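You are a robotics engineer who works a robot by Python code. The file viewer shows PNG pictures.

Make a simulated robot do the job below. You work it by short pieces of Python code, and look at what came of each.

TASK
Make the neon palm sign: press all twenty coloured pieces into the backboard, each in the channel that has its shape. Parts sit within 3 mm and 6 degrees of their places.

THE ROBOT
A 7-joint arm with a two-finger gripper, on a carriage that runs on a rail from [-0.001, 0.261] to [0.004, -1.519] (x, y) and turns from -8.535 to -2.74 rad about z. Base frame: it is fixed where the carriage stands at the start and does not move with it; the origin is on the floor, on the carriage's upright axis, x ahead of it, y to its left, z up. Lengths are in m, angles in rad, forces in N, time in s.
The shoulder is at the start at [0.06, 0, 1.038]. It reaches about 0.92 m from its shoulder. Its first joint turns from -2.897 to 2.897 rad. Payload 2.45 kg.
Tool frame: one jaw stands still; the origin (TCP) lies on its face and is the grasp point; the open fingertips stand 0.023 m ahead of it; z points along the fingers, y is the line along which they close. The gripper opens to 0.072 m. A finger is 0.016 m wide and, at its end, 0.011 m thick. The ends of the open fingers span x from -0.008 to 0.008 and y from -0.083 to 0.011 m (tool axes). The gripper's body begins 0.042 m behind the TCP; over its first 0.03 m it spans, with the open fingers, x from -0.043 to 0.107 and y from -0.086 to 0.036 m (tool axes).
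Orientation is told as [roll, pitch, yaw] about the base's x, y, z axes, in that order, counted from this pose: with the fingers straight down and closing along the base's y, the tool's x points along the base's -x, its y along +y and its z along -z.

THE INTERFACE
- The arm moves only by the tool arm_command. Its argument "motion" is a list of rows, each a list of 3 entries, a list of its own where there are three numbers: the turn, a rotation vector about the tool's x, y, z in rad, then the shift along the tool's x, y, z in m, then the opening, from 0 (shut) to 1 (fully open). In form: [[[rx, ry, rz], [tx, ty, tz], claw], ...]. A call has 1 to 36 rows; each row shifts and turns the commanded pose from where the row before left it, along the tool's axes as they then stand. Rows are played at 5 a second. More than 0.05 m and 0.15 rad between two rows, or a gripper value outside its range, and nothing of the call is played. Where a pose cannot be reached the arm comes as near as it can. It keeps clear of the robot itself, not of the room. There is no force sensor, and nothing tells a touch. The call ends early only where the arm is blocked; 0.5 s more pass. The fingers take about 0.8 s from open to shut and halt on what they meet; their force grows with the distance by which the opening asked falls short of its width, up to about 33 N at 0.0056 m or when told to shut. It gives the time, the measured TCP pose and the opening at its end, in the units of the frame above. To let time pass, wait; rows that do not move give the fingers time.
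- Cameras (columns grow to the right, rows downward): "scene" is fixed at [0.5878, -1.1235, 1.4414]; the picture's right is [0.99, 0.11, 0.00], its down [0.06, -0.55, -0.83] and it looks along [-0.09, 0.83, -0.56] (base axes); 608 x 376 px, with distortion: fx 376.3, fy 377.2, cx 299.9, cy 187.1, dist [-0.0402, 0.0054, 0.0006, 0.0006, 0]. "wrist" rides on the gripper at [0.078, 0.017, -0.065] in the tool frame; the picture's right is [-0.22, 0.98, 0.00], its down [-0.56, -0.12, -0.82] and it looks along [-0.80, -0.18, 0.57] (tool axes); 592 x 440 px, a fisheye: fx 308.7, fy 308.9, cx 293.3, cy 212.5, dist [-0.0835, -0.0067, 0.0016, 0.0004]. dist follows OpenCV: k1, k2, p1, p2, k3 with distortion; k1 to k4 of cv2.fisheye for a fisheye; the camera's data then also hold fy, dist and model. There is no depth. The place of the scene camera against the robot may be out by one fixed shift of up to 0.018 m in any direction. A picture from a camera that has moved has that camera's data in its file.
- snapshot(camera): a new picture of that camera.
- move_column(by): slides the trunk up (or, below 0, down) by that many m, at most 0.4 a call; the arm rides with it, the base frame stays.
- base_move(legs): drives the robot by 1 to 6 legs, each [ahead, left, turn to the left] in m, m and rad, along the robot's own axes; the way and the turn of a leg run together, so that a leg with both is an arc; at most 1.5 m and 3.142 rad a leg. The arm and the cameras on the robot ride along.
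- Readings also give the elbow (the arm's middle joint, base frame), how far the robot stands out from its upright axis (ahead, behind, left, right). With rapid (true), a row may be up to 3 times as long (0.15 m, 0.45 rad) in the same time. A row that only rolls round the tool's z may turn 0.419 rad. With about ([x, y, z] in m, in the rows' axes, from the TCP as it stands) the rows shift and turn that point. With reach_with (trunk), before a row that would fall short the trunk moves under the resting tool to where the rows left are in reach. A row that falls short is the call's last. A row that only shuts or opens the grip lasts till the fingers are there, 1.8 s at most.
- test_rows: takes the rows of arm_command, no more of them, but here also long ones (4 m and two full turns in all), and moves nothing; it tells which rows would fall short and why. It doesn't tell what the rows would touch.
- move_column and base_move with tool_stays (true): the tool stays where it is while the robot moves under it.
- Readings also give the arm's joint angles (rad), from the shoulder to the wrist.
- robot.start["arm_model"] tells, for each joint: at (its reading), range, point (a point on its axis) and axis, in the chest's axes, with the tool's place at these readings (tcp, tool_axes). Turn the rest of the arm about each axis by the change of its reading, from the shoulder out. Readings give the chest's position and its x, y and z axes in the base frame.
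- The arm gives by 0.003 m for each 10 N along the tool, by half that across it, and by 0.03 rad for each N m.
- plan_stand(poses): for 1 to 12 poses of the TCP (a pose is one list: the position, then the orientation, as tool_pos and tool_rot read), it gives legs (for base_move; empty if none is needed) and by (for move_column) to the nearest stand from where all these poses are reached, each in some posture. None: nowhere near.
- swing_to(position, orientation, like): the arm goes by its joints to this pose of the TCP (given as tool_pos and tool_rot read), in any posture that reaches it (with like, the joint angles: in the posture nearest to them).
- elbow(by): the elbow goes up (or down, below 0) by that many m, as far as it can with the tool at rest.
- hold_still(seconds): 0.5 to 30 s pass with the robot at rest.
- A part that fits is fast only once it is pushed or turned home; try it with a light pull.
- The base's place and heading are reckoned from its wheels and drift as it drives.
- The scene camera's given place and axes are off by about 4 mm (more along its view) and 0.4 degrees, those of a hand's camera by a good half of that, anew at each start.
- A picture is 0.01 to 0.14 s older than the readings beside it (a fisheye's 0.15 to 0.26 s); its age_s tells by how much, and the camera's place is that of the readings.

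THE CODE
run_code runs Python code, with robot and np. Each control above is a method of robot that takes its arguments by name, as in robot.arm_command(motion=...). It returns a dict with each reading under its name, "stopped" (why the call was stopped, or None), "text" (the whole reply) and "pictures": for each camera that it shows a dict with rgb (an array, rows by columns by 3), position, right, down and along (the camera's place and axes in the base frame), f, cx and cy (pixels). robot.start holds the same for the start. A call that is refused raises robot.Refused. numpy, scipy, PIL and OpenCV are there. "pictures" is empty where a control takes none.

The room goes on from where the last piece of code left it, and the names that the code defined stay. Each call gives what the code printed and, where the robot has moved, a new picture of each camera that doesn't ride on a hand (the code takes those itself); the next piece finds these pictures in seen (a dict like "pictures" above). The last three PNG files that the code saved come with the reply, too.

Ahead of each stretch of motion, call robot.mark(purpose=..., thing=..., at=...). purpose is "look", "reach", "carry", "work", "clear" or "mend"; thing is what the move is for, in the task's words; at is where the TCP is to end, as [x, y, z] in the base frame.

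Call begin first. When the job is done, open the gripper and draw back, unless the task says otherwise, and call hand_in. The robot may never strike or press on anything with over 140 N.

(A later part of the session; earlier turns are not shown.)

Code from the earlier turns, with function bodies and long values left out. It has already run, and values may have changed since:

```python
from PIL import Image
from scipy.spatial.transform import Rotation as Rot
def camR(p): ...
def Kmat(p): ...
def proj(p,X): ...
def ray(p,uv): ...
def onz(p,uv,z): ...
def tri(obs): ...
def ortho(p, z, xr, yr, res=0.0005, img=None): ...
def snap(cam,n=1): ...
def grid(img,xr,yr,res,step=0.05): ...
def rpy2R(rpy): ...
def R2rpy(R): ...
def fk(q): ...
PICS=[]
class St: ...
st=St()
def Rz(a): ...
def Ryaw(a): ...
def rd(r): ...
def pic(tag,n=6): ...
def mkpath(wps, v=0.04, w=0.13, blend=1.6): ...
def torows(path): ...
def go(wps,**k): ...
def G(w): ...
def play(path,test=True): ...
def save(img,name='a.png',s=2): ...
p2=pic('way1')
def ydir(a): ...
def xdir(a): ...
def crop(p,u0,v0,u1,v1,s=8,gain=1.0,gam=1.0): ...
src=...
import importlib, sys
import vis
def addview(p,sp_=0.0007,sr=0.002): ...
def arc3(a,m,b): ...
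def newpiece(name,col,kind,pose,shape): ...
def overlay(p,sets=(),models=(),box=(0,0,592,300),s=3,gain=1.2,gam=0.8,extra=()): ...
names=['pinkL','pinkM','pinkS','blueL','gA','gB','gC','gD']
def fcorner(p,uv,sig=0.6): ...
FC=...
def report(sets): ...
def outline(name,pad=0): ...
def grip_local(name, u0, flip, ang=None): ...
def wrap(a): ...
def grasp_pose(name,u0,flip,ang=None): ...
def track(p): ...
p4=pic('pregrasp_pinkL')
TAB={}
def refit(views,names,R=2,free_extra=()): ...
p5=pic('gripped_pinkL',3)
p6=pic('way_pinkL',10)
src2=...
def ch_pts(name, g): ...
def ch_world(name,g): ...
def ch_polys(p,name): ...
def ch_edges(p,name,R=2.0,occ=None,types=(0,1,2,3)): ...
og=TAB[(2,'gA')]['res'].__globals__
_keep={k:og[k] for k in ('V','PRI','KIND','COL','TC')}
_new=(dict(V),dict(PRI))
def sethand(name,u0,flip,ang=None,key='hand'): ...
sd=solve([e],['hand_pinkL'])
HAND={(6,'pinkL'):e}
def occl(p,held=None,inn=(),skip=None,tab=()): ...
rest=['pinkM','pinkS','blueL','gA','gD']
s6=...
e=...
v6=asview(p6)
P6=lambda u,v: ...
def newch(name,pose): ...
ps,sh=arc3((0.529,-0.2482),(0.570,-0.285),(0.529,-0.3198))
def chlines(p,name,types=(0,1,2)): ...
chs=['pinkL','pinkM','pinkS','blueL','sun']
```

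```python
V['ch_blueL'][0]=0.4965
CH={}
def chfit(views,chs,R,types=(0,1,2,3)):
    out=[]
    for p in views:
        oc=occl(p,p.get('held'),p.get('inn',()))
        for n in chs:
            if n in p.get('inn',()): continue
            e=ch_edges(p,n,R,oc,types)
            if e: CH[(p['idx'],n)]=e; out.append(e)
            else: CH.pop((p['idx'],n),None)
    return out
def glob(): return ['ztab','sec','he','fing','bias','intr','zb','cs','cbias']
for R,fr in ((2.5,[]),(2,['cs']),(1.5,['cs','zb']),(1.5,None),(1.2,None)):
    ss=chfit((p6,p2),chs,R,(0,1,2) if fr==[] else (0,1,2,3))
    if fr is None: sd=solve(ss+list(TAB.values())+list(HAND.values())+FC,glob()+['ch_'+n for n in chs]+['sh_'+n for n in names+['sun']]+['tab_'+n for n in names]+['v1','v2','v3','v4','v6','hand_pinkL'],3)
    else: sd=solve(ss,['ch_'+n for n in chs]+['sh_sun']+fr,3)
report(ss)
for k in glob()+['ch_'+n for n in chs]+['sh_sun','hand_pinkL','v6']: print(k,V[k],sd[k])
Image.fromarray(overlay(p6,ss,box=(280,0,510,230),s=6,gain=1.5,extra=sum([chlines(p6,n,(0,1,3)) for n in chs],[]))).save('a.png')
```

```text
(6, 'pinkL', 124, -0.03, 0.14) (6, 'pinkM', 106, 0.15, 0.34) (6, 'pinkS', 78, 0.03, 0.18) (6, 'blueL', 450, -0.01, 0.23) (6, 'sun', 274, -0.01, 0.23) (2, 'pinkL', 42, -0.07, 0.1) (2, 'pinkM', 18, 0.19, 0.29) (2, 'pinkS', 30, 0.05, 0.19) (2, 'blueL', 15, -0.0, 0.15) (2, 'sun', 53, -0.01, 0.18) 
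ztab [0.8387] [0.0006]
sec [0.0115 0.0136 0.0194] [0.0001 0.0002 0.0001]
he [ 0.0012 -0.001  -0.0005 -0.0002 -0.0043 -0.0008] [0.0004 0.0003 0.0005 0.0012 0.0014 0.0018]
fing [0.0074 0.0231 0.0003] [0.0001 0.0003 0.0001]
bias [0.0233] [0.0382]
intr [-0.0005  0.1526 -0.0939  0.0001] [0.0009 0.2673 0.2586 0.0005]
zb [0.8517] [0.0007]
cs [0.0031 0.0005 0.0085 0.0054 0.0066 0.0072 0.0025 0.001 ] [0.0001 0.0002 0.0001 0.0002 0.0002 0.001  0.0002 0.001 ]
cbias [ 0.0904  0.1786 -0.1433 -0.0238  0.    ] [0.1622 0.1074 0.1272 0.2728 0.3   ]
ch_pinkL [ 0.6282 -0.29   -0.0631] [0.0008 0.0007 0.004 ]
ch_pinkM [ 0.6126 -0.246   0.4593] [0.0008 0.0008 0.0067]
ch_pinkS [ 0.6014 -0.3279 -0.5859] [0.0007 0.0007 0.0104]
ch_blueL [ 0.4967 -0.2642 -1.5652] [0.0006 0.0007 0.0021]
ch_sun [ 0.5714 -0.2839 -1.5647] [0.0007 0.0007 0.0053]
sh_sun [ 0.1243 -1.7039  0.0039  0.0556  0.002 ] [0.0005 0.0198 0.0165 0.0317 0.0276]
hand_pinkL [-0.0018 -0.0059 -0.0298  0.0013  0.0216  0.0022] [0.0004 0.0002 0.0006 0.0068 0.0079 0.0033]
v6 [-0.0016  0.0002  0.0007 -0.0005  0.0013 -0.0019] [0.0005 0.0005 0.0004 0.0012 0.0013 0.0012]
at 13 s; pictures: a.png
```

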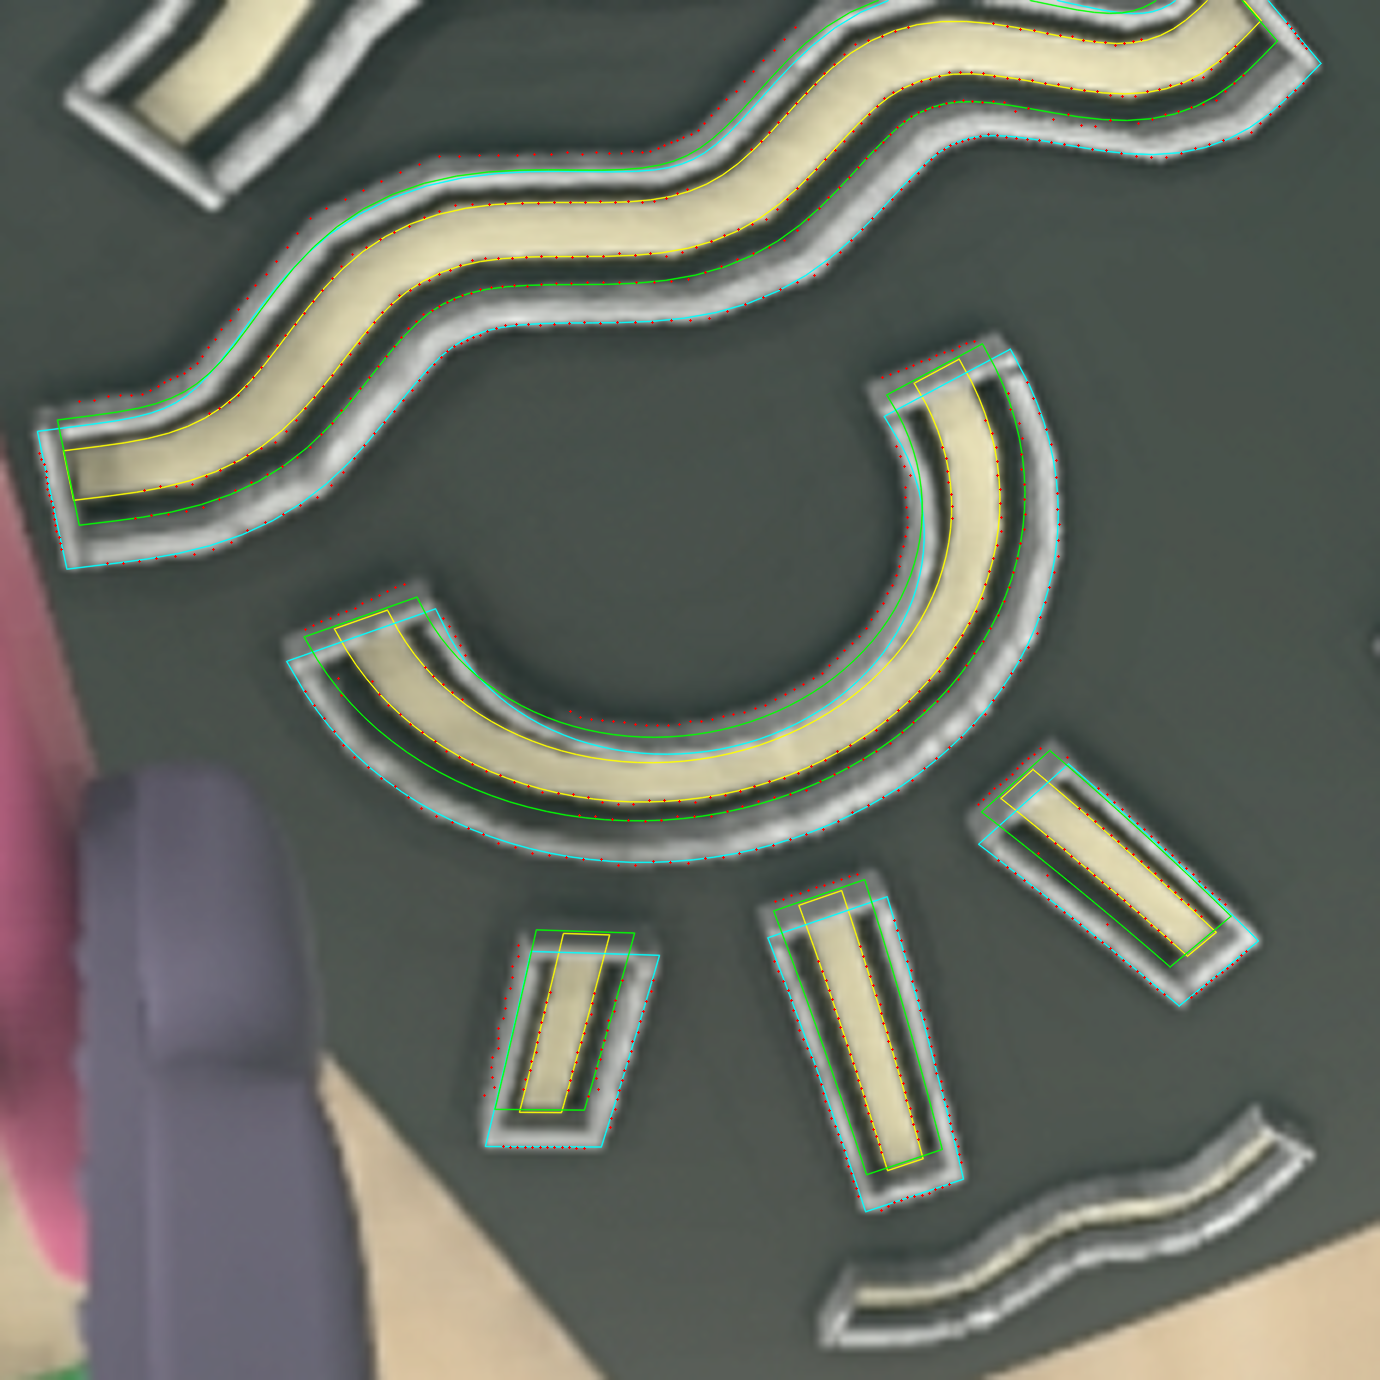

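```python
def place_pose(name,dz=0.):
    h=V['hand_'+name]; q=V['ch_'+name]; R=rz(q[2])@rv(h[3:]).T@F
    return np.array([q[0],q[1],V['zb'][0]+dz])-R@F@h[:3],R
def rel(p,name):
    # the held piece in its channel's frame: shift (mm), turn (deg)
    R,t=toolpose(p); h=V['hand_'+name]; q=V['ch_'+name]
    return rz(q[2]).T@(t+R@F@h[:3]-[q[0],q[1],V['zb'][0]])*1e3, np.degrees(Rot.from_matrix(rz(q[2]).T@R@F@rv(h[3:])).as_rotvec())
PRI['hand_pinkL']=(np.array([-0.0008,-0.0057,-0.0312,0.003,0.003,0]),np.array([0.002,0.0005,0.0008,0.015,0.01,0.02]))
solve([HAND[(6,'pinkL')]],['hand_pinkL']); print(V['hand_pinkL'])
t,R=place_pose('pinkL',0.0135); print(t,np.degrees(R2rpy(R)))
go([(t+[-0.01,0,0.02],R,None),(t,R,None,0.015)])
p7=pic('hover_ch_pinkL',12); addview(p7); p7['held']='pinkL'
for Rr in (6,3,1.5):
    ss=chfit((p7,),chs,Rr,(0,1) if Rr>2 else (0,1,2,3)); 
    for e in ss: e['sig']=max(0.4,Rr/4)
    solve(ss,['v7'],3)
HAND[(7,'pinkL')]=piece_edges(p7,'pinkL','hand',2)
report(ss+[HAND[(7,'pinkL')]]); print(V['v7'],track(p7)[0]*1e3,np.degrees(track(p7)[1])); print(rel(p7,'pinkL'))
Image.fromarray(overlay(p7,ss,models=[('pinkL','hand')],box=(150,0,480,260),s=4.5,gain=1.5,extra=sum([chlines(p7,n,(0,1)) for n in chs],[]))).save('a.png')
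```

```text
[-0.0015 -0.0059 -0.0301  0.0051  0.0144  0.0045]
[ 0.6297 -0.284   0.8953] [-0.291  -0.8265 -3.8719]
t 14.3 meas [ 0.629  -0.2846  0.8926] rpy [-0.34 -0.74 -3.67] w 0.0107 | meas-cmd mm [-0.7 -0.6 -2.7] deg [-0.05  0.08  0.2 ] | q [-0.129, 0.876, 0.293, 1.489, -0.578, 0.949, 0.347] chest z 1.0393 stopped None
(7, 'pinkL', 20, 0.02, 0.11) (7, 'pinkM', 208, 0.19, 0.3) (7, 'pinkS', 114, -0.02, 0.24) (7, 'sun', 144, -0.04, 0.3) (7, 'pinkL', 55, -0.16, 0.47) 
[-0.0017 -0.0006  0.0028 -0.0001 -0.0002 -0.0002] [-2.7238 -1.1949  1.1632] [-0.0658  0.0868  0.2239]
(array([-2.6624, -1.4061, 14.6724]), array([-0.0711,  0.0825,  0.2239]))
at 14 s; pictures: scene, a.png
```

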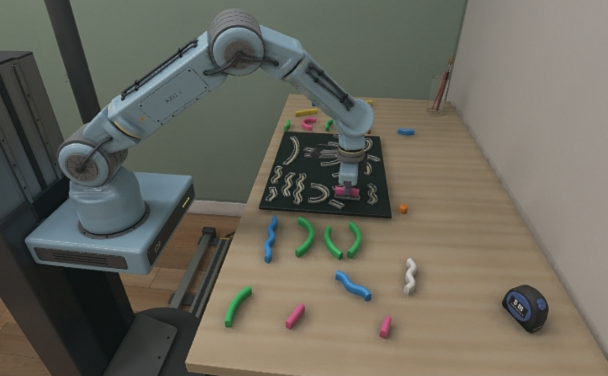

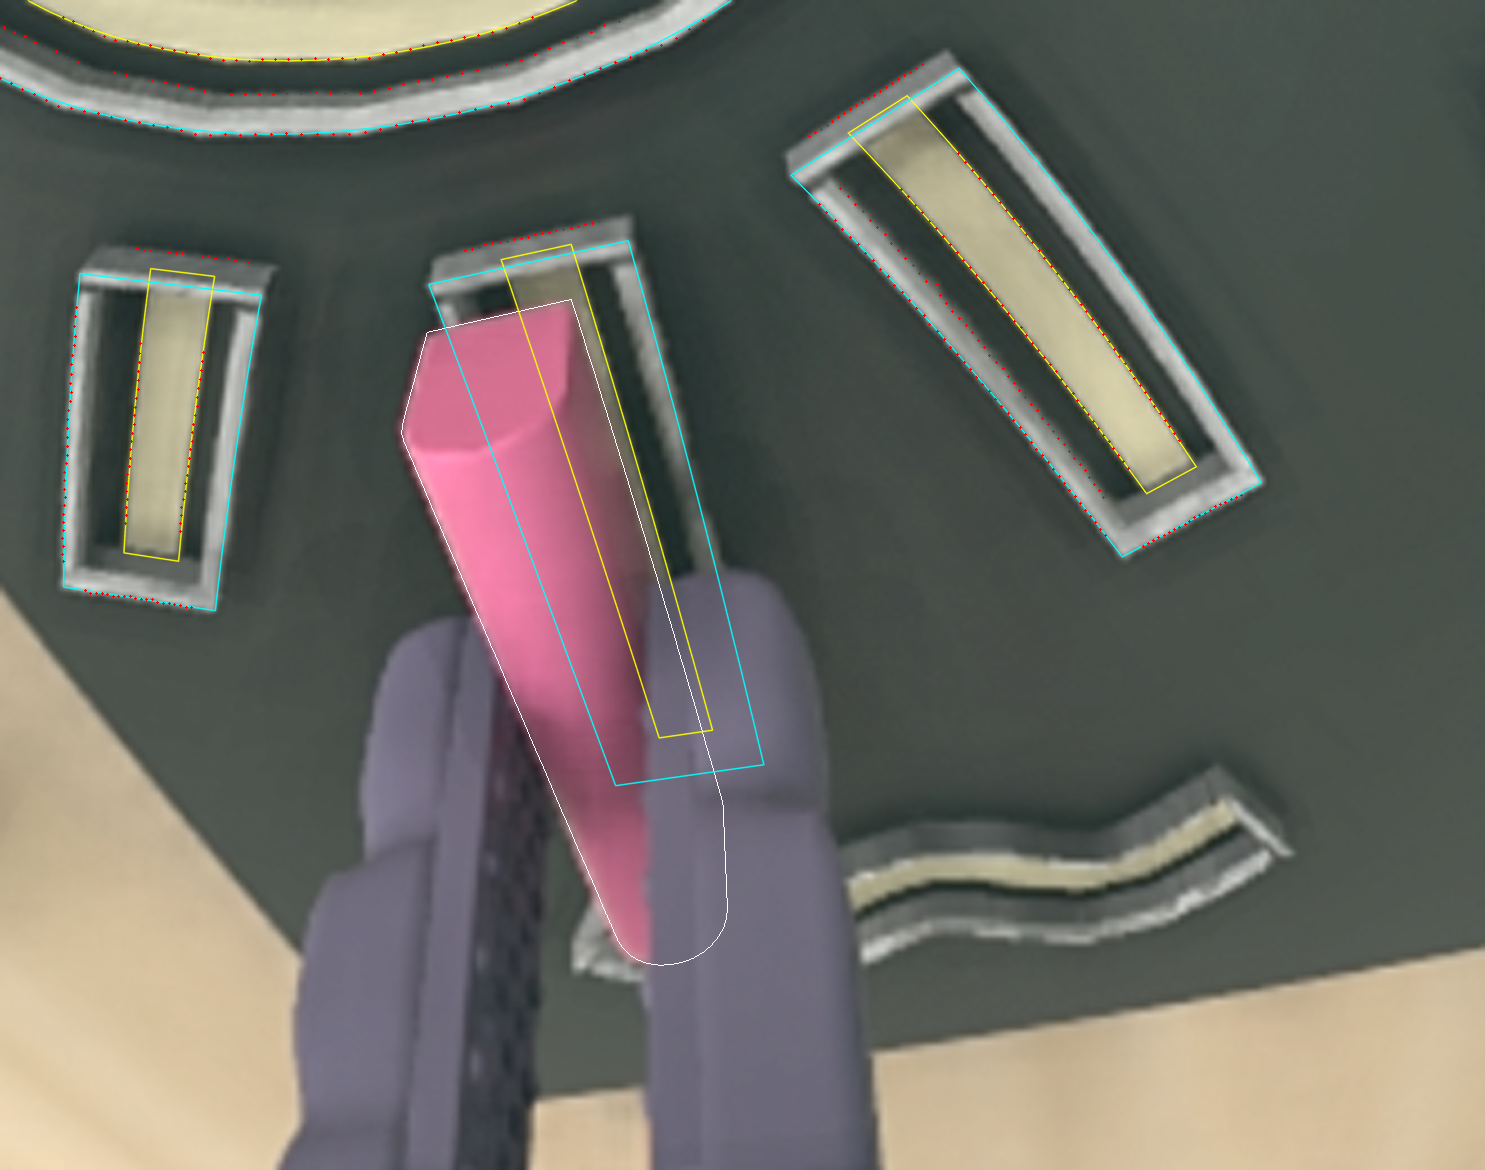

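```python
for p in PICS: PRI['v%d'%p['idx']]=(np.zeros(6),np.array([0.001]*3+[0.002]*3))
INS={}
def allsets(): return [s for d in (TAB,CH,HAND,INS) for s in d.values() if s]+FC
def gsolve(it=3,verbose=True):
    ss=allsets(); free=[k for k in dict.fromkeys(sum([s['deps'] for s in ss],[])) if k!='stand1']
    return solve(ss,free,it,verbose=verbose)
sd=gsolve(); chfit((p7,p6,p2),chs,1.2); HAND[(7,'pinkL')]=piece_edges(p7,'pinkL','hand',2); sd=gsolve()
for k in glob()+['ch_pinkL','sh_pinkL','hand_pinkL']+['v%d'%i for i in (1,2,3,4,6,7)]: print(k,V[k],sd[k])
print(rel(p7,'pinkL'))
for p in PICS[1:]:
    R,t=toolpose(p); Rc=camR(p)@TC['R'].T; tc=p['position']-Rc@TC['p']; ft,fR,_=fk(p['q']); Q=rz(-0.0097); ft=Q@ft+[0.002,-0.4548,1.0388]
    print(p['tag'],'true-cmd',(t-p['cp'])*1e3,'meas-cmd',(p['mp']-p['cp'])*1e3,'cam-cmd',(tc-p['cp'])*1e3,'fk-cmd',(ft-p['cp'])*1e3)
for s in CH.values():
    r=s['res']()/s['w0']; g=s['g']
    print(s['view'],s['name'],[(int(ty),int(e),round(float(r[(g[:,2]==ty)&(g[:,3]==e)].mean()),2)) for ty in range(4) for e in (-1,0,1) if ((g[:,2]==ty)&(g[:,3]==e)).sum()>2])
```

```text
it 0 n 4066 mad 0.155
it 1 n 4066 mad 0.151
it 2 n 4066 mad 0.152
it 0 n 4104 mad 0.154
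it 1 n 4104 mad 0.156
it 2 n 4104 mad 0.156
ztab [0.8378] [0.0007]
sec [0.0115 0.0136 0.0195] [0.0001 0.0002 0.0001]
he [ 0.0012 -0.001  -0.0004 -0.0002 -0.0045 -0.0006] [0.0004 0.0003 0.0005 0.0012 0.0013 0.0019]
fing [0.0074 0.0231 0.0002] [0.0001 0.0003 0.0001]
bias [0.0186] [0.0378]
intr [-0.0003  0.1691 -0.0966  0.    ] [0.0008 0.2645 0.2486 0.0005]
zb [0.8505] [0.0007]
cs [0.003  0.0007 0.0085 0.0057 0.007  0.0072 0.0026 0.001 ] [0.0001 0.0001 0.0001 0.0002 0.0001 0.001  0.0001 0.001 ]
cbias [ 0.1876  0.1821 -0.2478  0.1001  0.    ] [0.0966 0.0916 0.1145 0.2157 0.3   ]
ch_pinkL [ 0.6292 -0.2898 -0.0636] [0.0008 0.0007 0.004 ]
sh_pinkL [0.0615] [0.0002]
hand_pinkL [-0.0014 -0.0061 -0.0302  0.006   0.0116  0.0036] [0.0004 0.0002 0.0005 0.0052 0.0054 0.0027]
v1 [-0.0007 -0.0005  0.0002  0.0011 -0.0005  0.0006] [0.0008 0.0008 0.0007 0.0013 0.0013 0.0012]
v2 [-0.      0.0003 -0.001   0.0001  0.0003  0.0013] [0.0005 0.0006 0.0005 0.0013 0.0012 0.0011]
v3 [ 0.0012 -0.0002 -0.0013 -0.0004 -0.0004 -0.0001] [0.0005 0.0005 0.0005 0.0012 0.0011 0.0009]
v4 [ 0.0015  0.0003 -0.0001 -0.0005  0.0002 -0.    ] [0.0005 0.0005 0.0005 0.0012 0.0011 0.001 ]
v6 [-0.0012  0.0005  0.0003 -0.0005  0.0014 -0.0019] [0.0005 0.0005 0.0005 0.0011 0.0012 0.0011]
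v7 [-0.001  -0.0003  0.0021  0.0002 -0.0003 -0.0001] [0.0007 0.0007 0.0005 0.0017 0.0018 0.0014]
(array([-2.7209, -1.4837, 14.988 ]), array([-0.0025, -0.086 ,  0.208 ]))
s1_start true-cmd [-0.2361 -0.8758 -0.9436] meas-cmd [ 0.5  0.4 -0.2] cam-cmd [ 0.3939 -0.673  -1.5431] fk-cmd [-0.6766 -1.3331  1.1699]
way1 true-cmd [-1.6857 -0.3206 -0.6036] meas-cmd [-1.9 -0.5  0.6] cam-cmd [-1.5395 -0.6644  0.2707] fk-cmd [-1.7856  0.0458  1.287 ]
hover_pinkL true-cmd [ 1.6872 -1.1635 -0.778 ] meas-cmd [0.3282 0.0539 0.6   ] cam-cmd [ 0.5717 -1.4353  0.5173] fk-cmd [ 0.4677 -1.1614  1.7269]
pregrasp_pinkL true-cmd [ 2.2141 -1.5767 -0.4269] meas-cmd [ 0.4768 -2.1349  0.0437] cam-cmd [ 0.8225 -1.7442 -0.6307] fk-cmd [ 1.0087 -1.8241  0.9683]
gripped_pinkL true-cmd [ 1.7613 -0.7879  0.4277] meas-cmd [ 0.5365 -0.3381  0.1437] cam-cmd [ 2.4145 -0.9494  0.5012] fk-cmd [ 1.3585 -1.2832  1.5617]
way_pinkL true-cmd [-2.2074  0.4448 -0.7013] meas-cmd [-1.3 -1.1 -0.7] cam-cmd [-0.8905  0.5433 -1.1426] fk-cmd [-1.0221 -0.6714  0.626 ]
hover_ch_pinkL true-cmd [-2.0006 -0.9578  0.4401] meas-cmd [-0.7391 -0.5785 -2.6905] cam-cmd [-1.1711 -0.6266 -1.0837] fk-cmd [-0.5031 -0.9575 -0.2835]
6 pinkL [(0, 0, 0.0), (1, 0, -0.06), (1, 1, -0.06), (2, -1, -0.02)]
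6 pinkM [(0, 0, -0.02), (1, 0, 0.05), (1, 1, -0.03), (2, -1, 0.08), (2, 0, 1.1), (3, 0, 1.22)]
6 pinkS [(0, 0, 0.02), (1, 0, 0.05), (1, 1, 0.01), (2, 0, -0.11), (3, 0, 0.03)]
6 blueL [(0, 0, -0.03), (1, -1, 0.4), (1, 0, -0.03), (1, 1, -0.04), (2, 0, -0.09), (3, 0, -0.13)]
6 sun [(0, 0, -0.02), (1, 0, 0.03), (2, -1, -0.05), (2, 0, 0.05), (2, 1, -0.06), (3, 0, -0.09)]
2 pinkL [(1, 0, -0.07), (1, 1, -0.08), (2, -1, -0.14), (2, 0, -0.07)]
2 pinkM [(1, 1, -0.03), (2, -1, -0.04), (2, 0, 0.47)]
2 pinkS [(1, 0, 0.07), (1, 1, -0.04), (2, -1, 0.36), (2, 0, -0.06)]
2 blueL [(1, 0, 0.1), (2, 1, -0.08), (3, 0, 0.54)]
2 sun [(0, 0, 0.07), (1, 0, -0.01), (2, 0, -0.11), (2, 1, -0.13), (3, 0, 0.49)]
7 pinkM [(0, 0, 0.04), (1, 0, 0.04), (1, 1, 0.01), (2, -1, -0.01), (3, 0, 0.61)]
7 pinkS [(0, 0, 0.0), (1, 0, 0.04), (1, 1, 0.01), (2, -1, -0.01), (3, 0, 1.48)]
7 sun [(0, 0, -0.07), (1, 0, -0.12), (3, 0, -0.37)]
7 pinkL [(2, -1, -0.01)]
at 14 s; pictures: none, as the robot has not moved
```

```python
def chfit(views,chs,R,types=(0,1,2)):
    out=[]
    for p in views:
        oc=occl(p,p.get('held'),p.get('inn',()))
        for n in chs:
            if n in p.get('inn',()): continue
            e=ch_edges(p,n,R,oc,types)
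            if e: CH[(p['idx'],n)]=e; out.append(e)
            else: CH.pop((p['idx'],n),None)
    return out
chfit((p7,p6,p2),chs,1.2); gsolve(verbose=False); print(rel(p7,'pinkL'))
def corrected(p,name,dz,tilt=True):
    t,R=place_pose(name,dz); Rt,tt=toolpose(p); d=Rot.from_matrix(R@Rt.T).as_rotvec()
    if not tilt: d[:2]=0
    return p['cp']+(t-tt), rv(d)@p['cR']
INN=[]
def hpic(tag,name,ref=None,n=12,Rs=(5,2.5,1.3)):
    p=pic(tag,n); addview(p,0.001); p['held']=name; p['inn']=tuple(INN); k='v%d'%p['idx']
    if ref is not None: V[k][:]=V['v%d'%ref['idx']]
    for Rr in Rs:
        ss=chfit((p,),chs,Rr,(0,1) if Rr>2 else (0,1,2))
        for e in ss: e['sig']=max(0.4,Rr/4)
        solve(ss,[k],3)
    return p,ss
t,R=corrected(p7,'pinkL',0.0075)
go([(t+[0,0,0.003],R,None,0.01),(t,R,None,0.01)],blend=1.0)
p8,ss=hpic('low_pinkL','pinkL',p7); e=piece_edges(p8,'pinkL','hand',2); report(ss+[e]); print(rel(p8,'pinkL'),track(p8)[0]*1e3)
Image.fromarray(overlay(p8,ss,models=[('pinkL','hand')],box=(150,0,480,260),s=4.5,gain=1.5,extra=sum([chlines(p8,n,(0,1)) for n in chs],[]))).save('a.png')
```

```text
(array([-2.7325, -1.4807, 14.7944]), array([-0.0054, -0.0856,  0.208 ]))
t 15.1 meas [ 0.6322 -0.2829  0.8882] rpy [-0.52 -0.97 -4.13] w 0.0107 | meas-cmd mm [-0.4 -0.2  0.2] deg [-0.25 -0.22 -0.05] | q [-0.136, 0.892, 0.286, 1.473, -0.576, 0.946, 0.356] chest z 1.0394 stopped None
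(8, 'pinkL', 22, 0.02, 0.11) (8, 'pinkM', 173, 0.02, 0.09) (8, 'pinkS', 117, -0.01, 0.18) (8, 'sun', 96, 0.02, 0.34) (8, 'pinkL', 62, 0.03, 0.48) 
(array([0.6368, 0.2161, 7.3004]), array([-0.0595, -0.1708, -0.0426])) [-1.4593 -0.7349  0.2576]
at 15 s; pictures: scene, a.png
```

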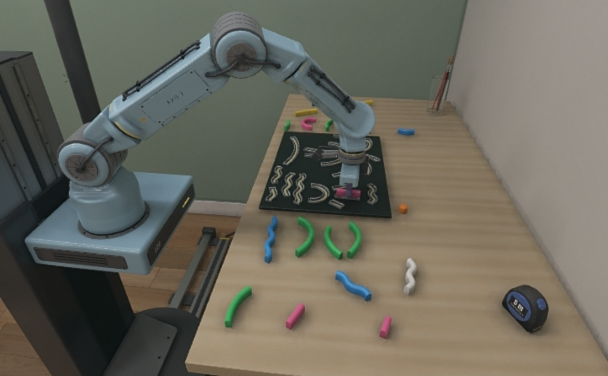

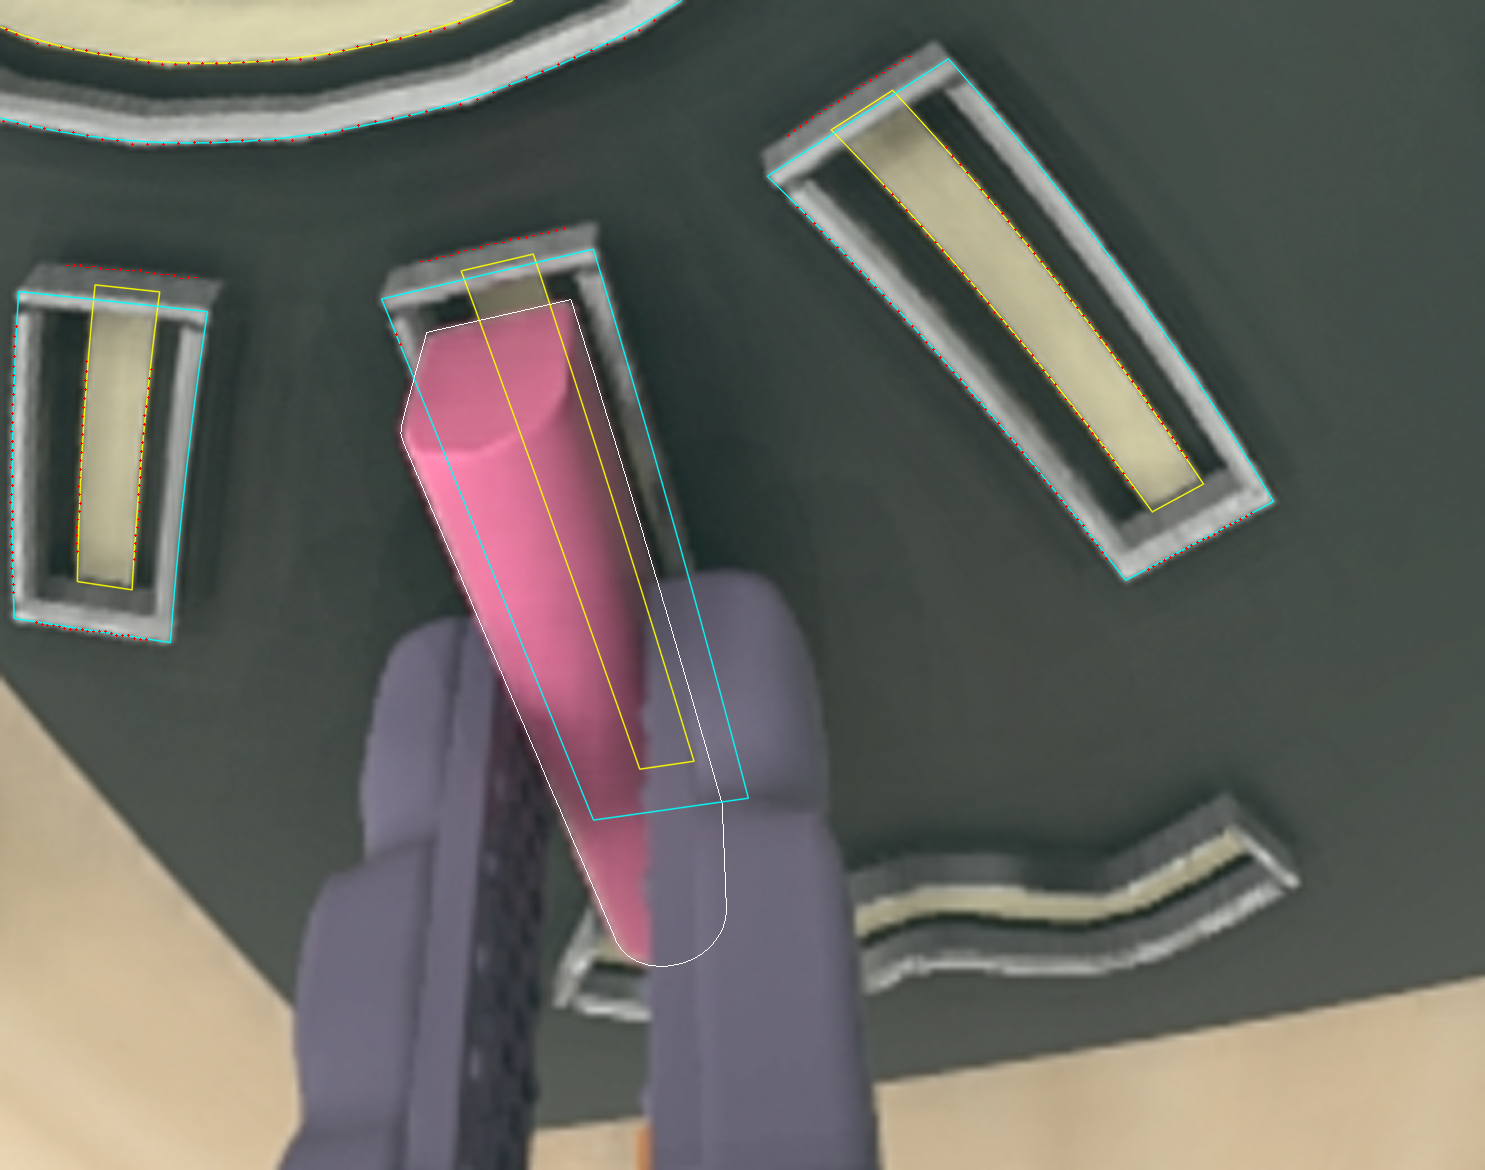

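```python
robot.mark(purpose='work',thing='long pink ray piece',at=[0.632,-0.283,0.88])
t,R=corrected(p8,'pinkL',-0.002,tilt=False)
go([(t+[0,0,0.007],R,None,0.005),(t,R,None,0.004)],blend=1.0)
def remeasure(tag,name,ref,key):
    p,ss=hpic(tag,name,ref)
    setp(key+'_'+name,V['hand_'+name],[0.001,0.0003,0.002,0.03,0.03,0.01])
    for Rr in (5,2): e=piece_edges(p,name,key,Rr); solve([e],[key+'_'+name],3)
    h0=V['hand_'+name].copy(); V['hand_'+name][:]=V[key+'_'+name]; out=rel(p,name); V['hand_'+name][:]=h0
    report(ss+[e]); print('rigid',rel(p,name),'\nrefit',out,'slip',(V[key+'_'+name]-h0)*1e3,'\ntrack',track(p)[0]*1e3)
    return p,ss
p9,ss=remeasure('in_pinkL','pinkL',p8,'handB')
Image.fromarray(overlay(p9,ss,models=[('pinkL','handB')],box=(150,0,480,260),s=4.5,gain=1.5,extra=sum([chlines(p9,n,(1,)) for n in chs],[]))).save('a.png')
```

```text
t 16.0 meas [ 0.6321 -0.2832  0.887 ] rpy [-0.4  -1.49 -4.13] w 0.0107 | meas-cmd mm [ 0.  -0.3  8.3] deg [-0.17 -0.74 -0.09] | q [-0.14, 0.894, 0.281, 1.478, -0.576, 0.927, 0.367] chest z 1.0382 stopped None
(9, 'pinkL', 27, 0.03, 0.12) (9, 'pinkM', 176, 0.02, 0.1) (9, 'pinkS', 119, 0.04, 0.17) (9, 'sun', 106, -0.06, 0.35) (9, 'pinkL', 61, 0.03, 0.3) 
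rigid (array([0.7679, 1.0086, 5.0729]), array([ 0.0265, -0.8659, -0.1469])) 
refit (array([1.7773, 0.2466, 4.2468]), array([-0.455 , -2.7647, -0.2451])) slip [  0.9917  -0.7513  -0.857   -8.326  -33.1609  -1.6933] 
track [-1.0696  0.2348  7.3459]
at 16 s; pictures: scene, a.png
```

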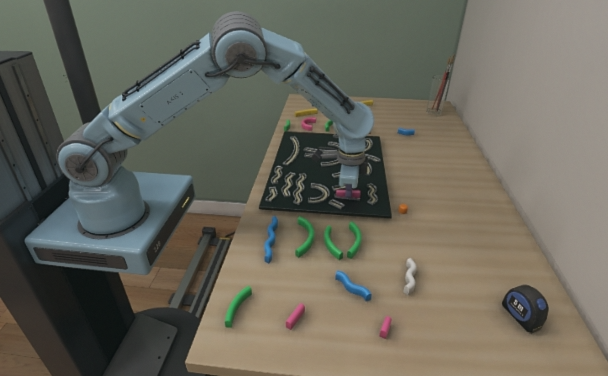

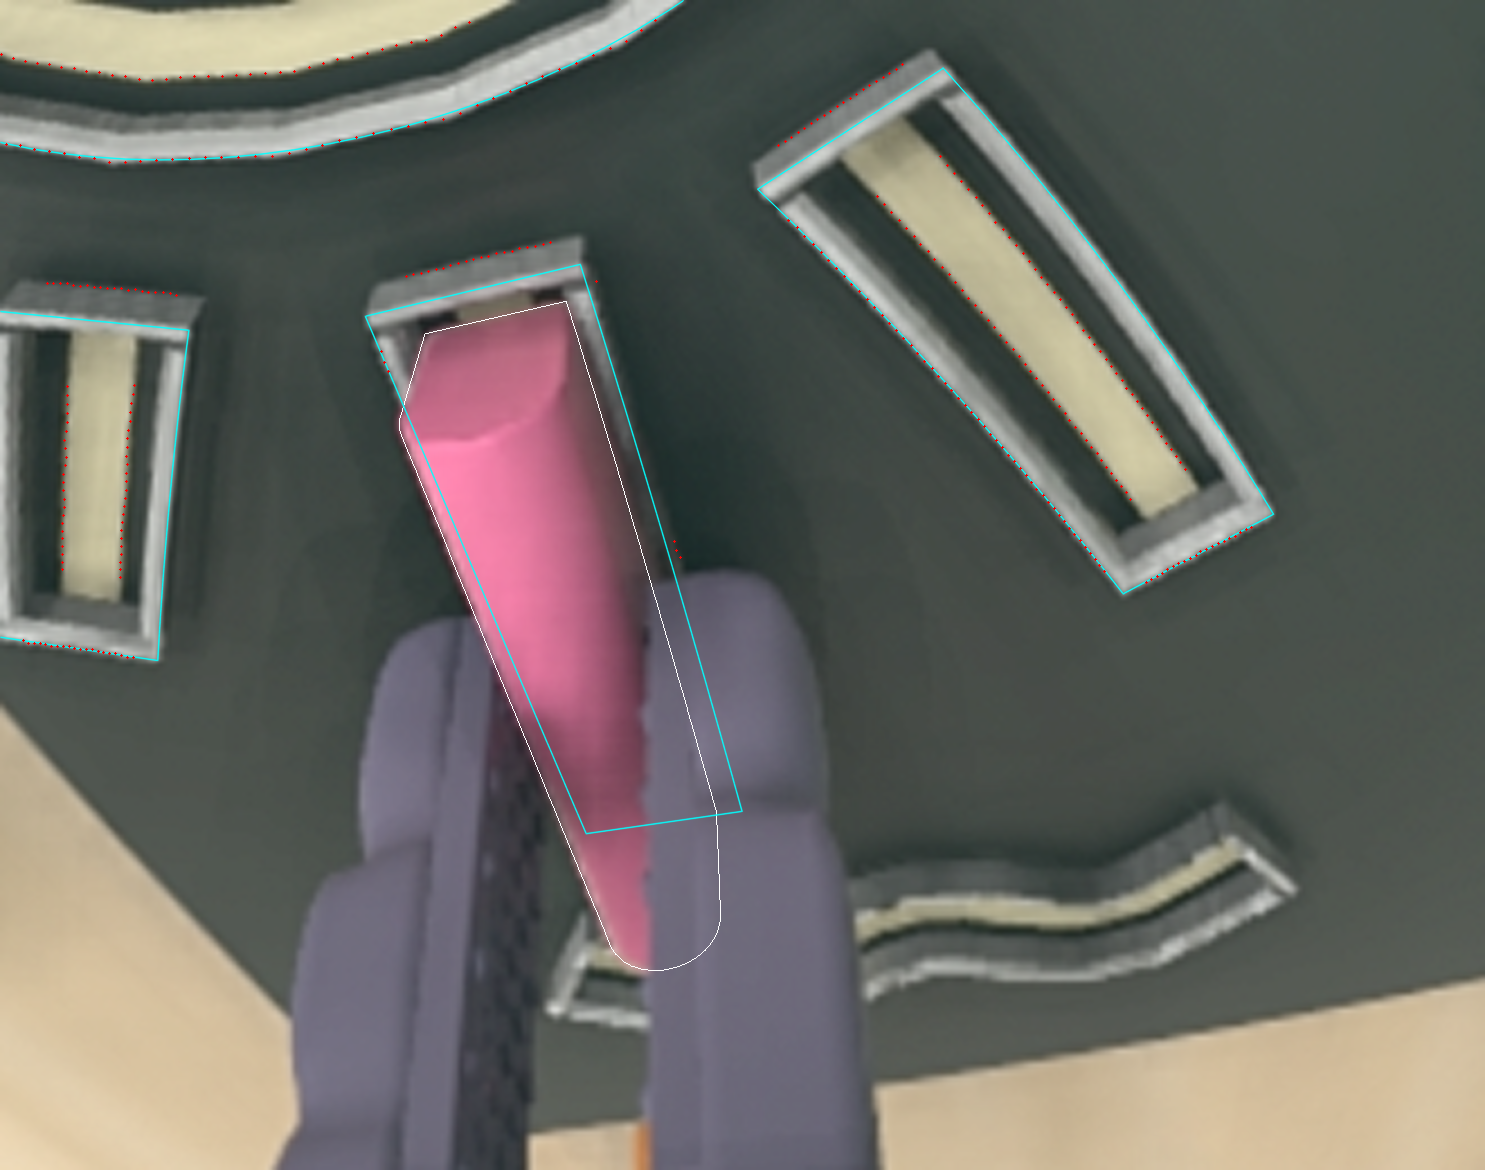

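```python
rest=['pinkS','blueL','gA','gB','gC']
for Rr in (3,2):
    s5=[piece_edges(p5,n,'tab',Rr,occl(p5,'pinkL')) for n in rest]; solve(s5,['v5'],3)
report(s5)
old=V['tab_pinkL'].copy()
for Rr in (4,2): e5=piece_edges(p5,'pinkL','tab',Rr); solve([e5],['tab_pinkL'],3)
report([e5])
def hand_from_table(p,name):
    R,t=toolpose(p); q=V['tab_'+name]; Rh=F@R.T@rz(q[2]); th=F@R.T@(np.array([q[0],q[1],V['ztab'][0]])-t)
    return np.r_[th,Rot.from_matrix(Rh).as_rotvec()]
h5=hand_from_table(p5,'pinkL'); V['tab_pinkL'][:]=old; print('at grasp',h5*1e3)
for p in (p5,p6,p7,p8,p9):
    setp('handT_pinkL',h5,[0.002,0.001,0.0001,0.002,0.002,0.02])
    for Rr in (3,1.5): e=piece_edges(p,'pinkL','handT',Rr); solve([e],['handT_pinkL'],3)
    print(p['tag'],V['handT_pinkL']*1e3,np.std(e['res']()),len(e['M']))
Image.fromarray(np.hstack([overlay(p,[piece_edges(p,'pinkL','handT',2)],box=(228,55,305,225),s=6,gain=1.5) for p in (p5,p6,p8,p9)])).save('a.png')
```

```text
(5, 'pinkS', 26, -0.18, 0.37) (5, 'blueL', 129, 0.09, 0.29) (5, 'gA', 144, 0.02, 0.3) (5, 'gB', 52, 0.05, 0.17) (5, 'gC', 78, -0.11, 0.16) 
(5, 'pinkL', 61, 0.01, 0.4) 
at grasp [ -0.3713  -6.7812 -31.3617   2.9763   2.3258   4.0702]
gripped_pinkL [ -0.4028  -6.7596 -31.34     4.5233   3.7856   3.7396] 0.39370924347675845 63
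way_pinkL [ -0.7533  -6.2537 -31.2276   6.0282   3.167    6.5046] 0.25050269921779306 66
hover_ch_pinkL [ -0.6808  -6.5219 -31.2599   5.5961   2.7882   2.387 ] 0.2386167540779258 61
low_pinkL [ -0.6537  -6.5861 -31.2897   5.0274   3.055    0.9662] 0.350287122757319 65
in_pinkL [ -0.6015  -6.9038 -31.3895   1.6115   1.2531  -6.4402] 0.42651782494124074 61
at 16 s; pictures: a.png
```

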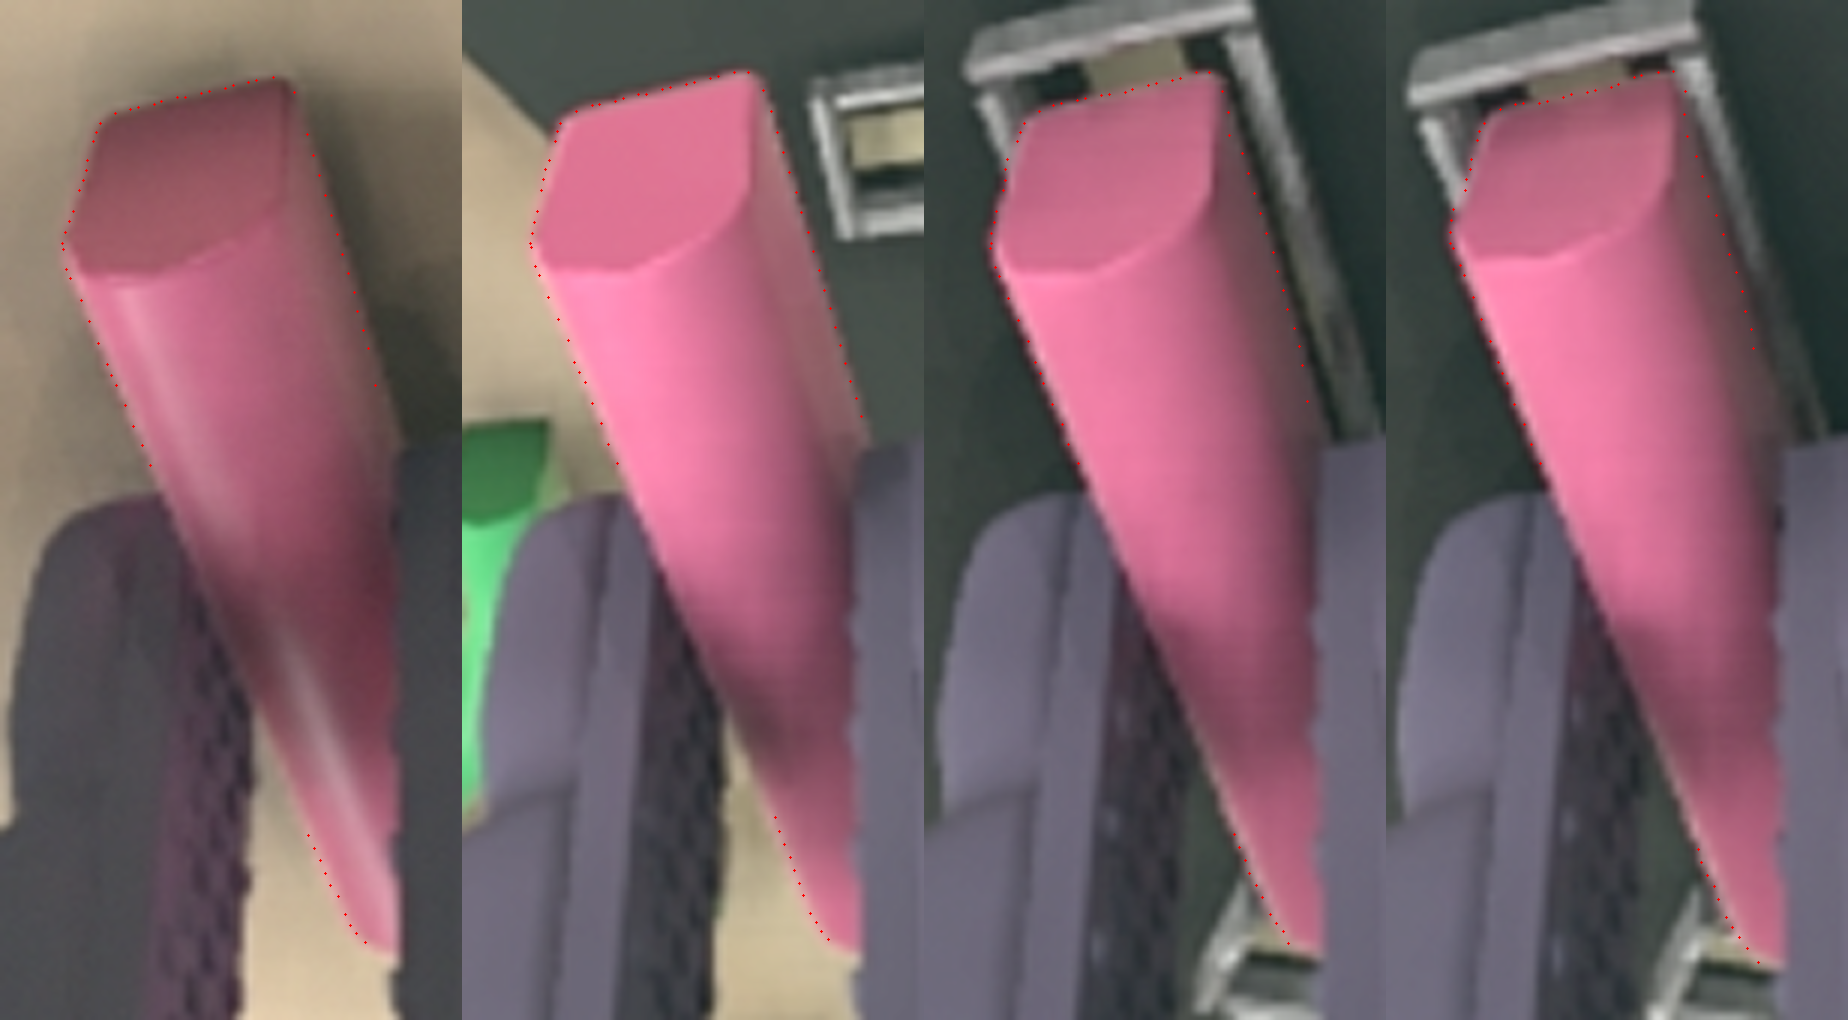

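```python
def flines(p):
    a,z,e=V['fing']; w=p['w']; out=[]
    for y in (e,-w-e):
        out.append((pt(p,np.array([[a,y,zz] for zz in np.linspace(-0.02,z,12)]+[[-a,y,zz] for zz in np.linspace(z,-0.02,12)])),(0,255,0)))
    return out
def endface(p,name,where,u=-1):
    f,_=piece_proj(p,name,where); vs=np.r_[np.linspace(-2,2,41),-2]
    return [(f(piece_pts(name,np.c_[u+0*vs,vs,1+0*vs])),(255,255,0))]
V['handT_pinkL'][:]=np.array([-0.7533,-6.2537,-31.2276,6.0282,3.167,6.5046])/1e3
Image.fromarray(np.hstack([overlay(p6,models=[('pinkL','handT')],box=(220,55,330,275),s=6,gain=2,extra=flines(p6)+endface(p6,'pinkL','handT')),overlay(p4,models=[('pinkL','tab')],box=(200,55,330,275),s=6,gain=2,extra=flines(p4)+endface(p4,'pinkL','tab'))])).save('a.png')
```

```text
at 16 s; pictures: a.png
```

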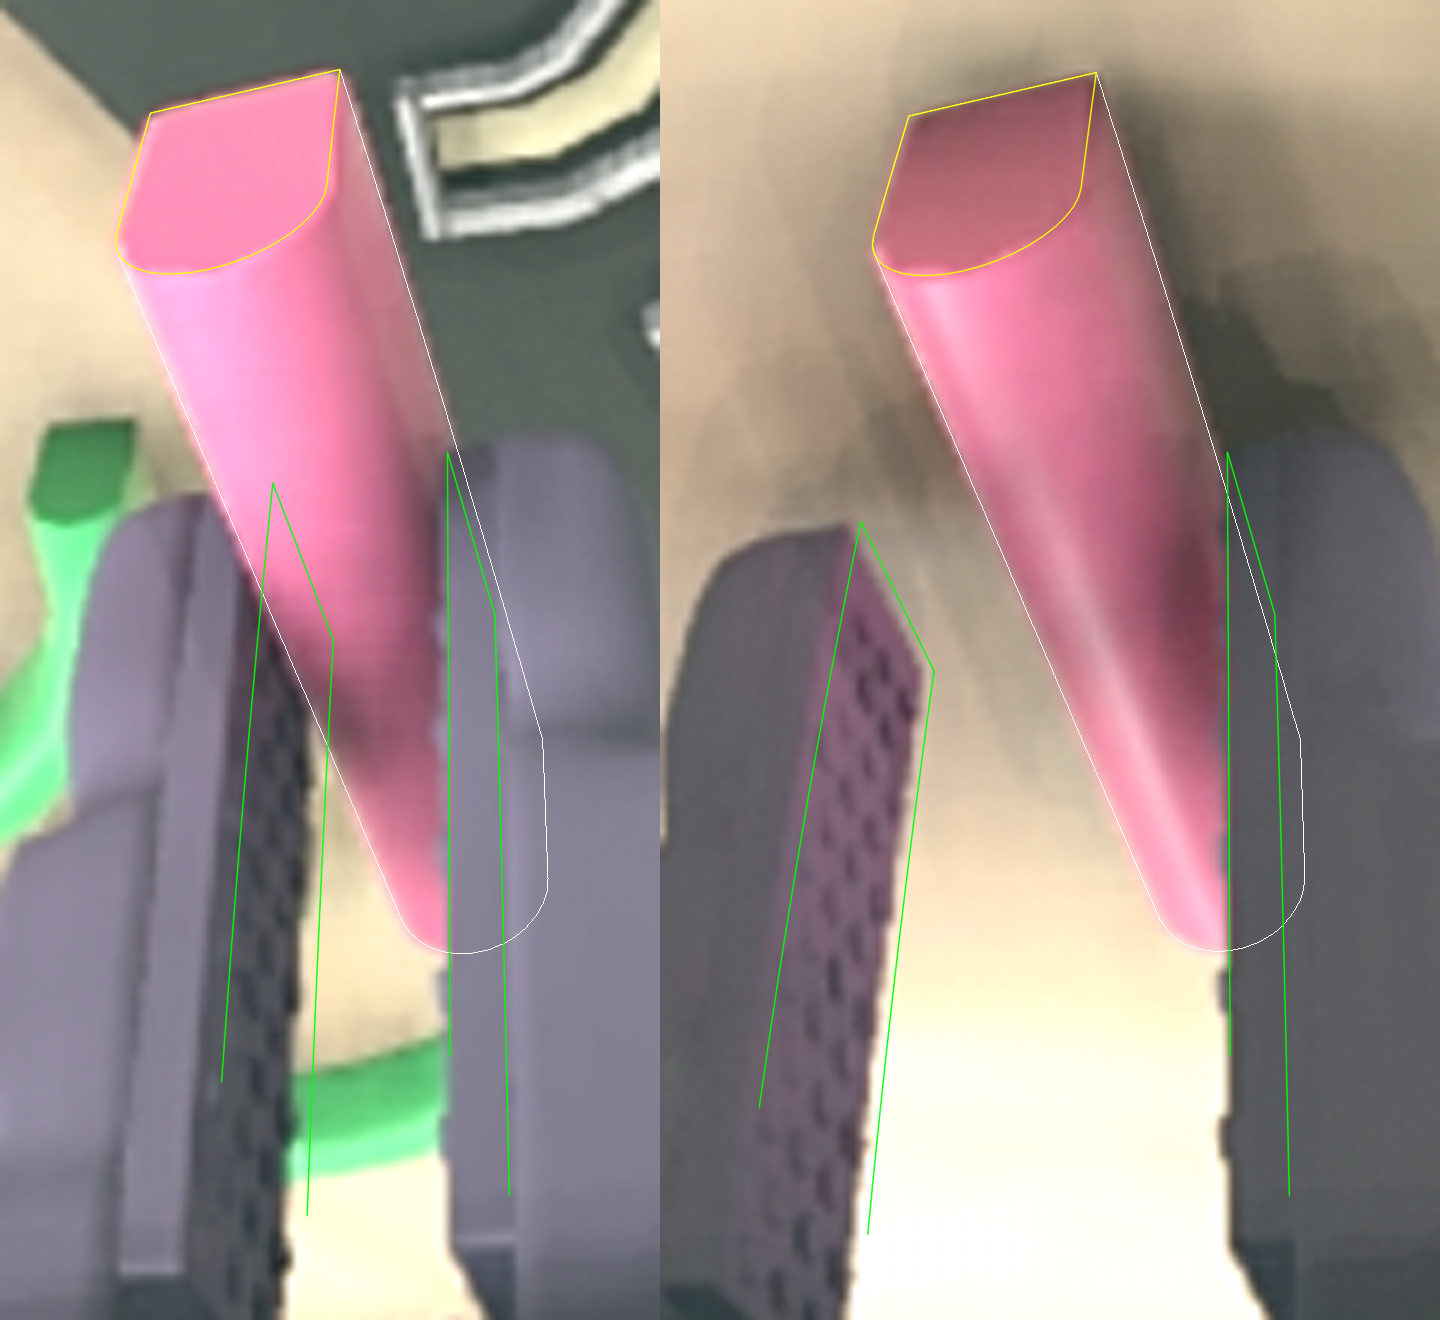

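```python
setp('hand_pinkL',np.array([-0.7,-6.3,-31.3,4,3,4])/1e3,[0.001,0.0004,0.0002,0.004,0.03,0.01])
HAND.clear()
for Rr in (3,1.5): e=piece_edges(p9,'pinkL','hand',Rr); solve([e],['hand_pinkL'],3)
print(V['hand_pinkL']*1e3,rel(p9,'pinkL'),rel(p8,'pinkL'))
robot.mark(purpose='mend',thing='long pink ray piece',at=[0.631,-0.283,0.88])
t,R=corrected(p8,'pinkL',0.0,tilt=True); print(t-st.p,np.degrees(R2rpy(R)))
go([(t+[0.0008,0,0.0065],R,None,0.008),(t+[-0.0002,0,0.0065],R,None,0.002),(t+[-0.0002,0,-0.003],R,None,0.004)],blend=1.0)
p10,ss=remeasure('in_pinkL2','pinkL',p8,'handB')
Image.fromarray(overlay(p10,ss,models=[('pinkL','handB')],box=(150,0,480,260),s=4.5,gain=1.5,extra=sum([chlines(p10,n,(1,)) for n in chs],[]))).save('a.png')
```

```text
[ -0.1553  -6.8466 -31.3581   2.6254 -28.2396   3.5372] (array([2.0105, 0.2057, 3.9777]), array([-0.1706, -3.1439, -0.1422])) (array([ 1.8675, -0.5863,  6.1914]), array([-0.2545, -2.449 , -0.035 ]))
[0.0001 0.0007 0.0031] [-0.0494  1.7099 -4.043 ]
t 17.5 meas [ 0.6322 -0.2831  0.8867] rpy [-0.29  0.8  -3.9 ] w 0.0107 | meas-cmd mm [ 0.3 -0.9  7.9] deg [-0.3  -0.89  0.15] | q [-0.131, 0.909, 0.293, 1.447, -0.572, 0.988, 0.323] chest z 1.0382 stopped None
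(10, 'pinkL', 23, -0.0, 0.11) (10, 'pinkM', 176, 0.01, 0.08) (10, 'pinkS', 120, 0.02, 0.17) (10, 'sun', 108, -0.04, 0.35) (10, 'pinkL', 69, 0.01, 0.29) 
rigid (array([0.8755, 0.2593, 3.1517]), array([-0.0973, -0.7425, -0.0848])) 
refit (array([ 1.5806, -0.0175,  3.3651]), array([-1.4627, -3.5035, -0.3602])) slip [  0.7031  -0.2742   0.2229 -23.6746 -48.2371  -5.0937] 
track [-0.7606 -0.4548  6.4088]
at 18 s; pictures: scene, a.png
```

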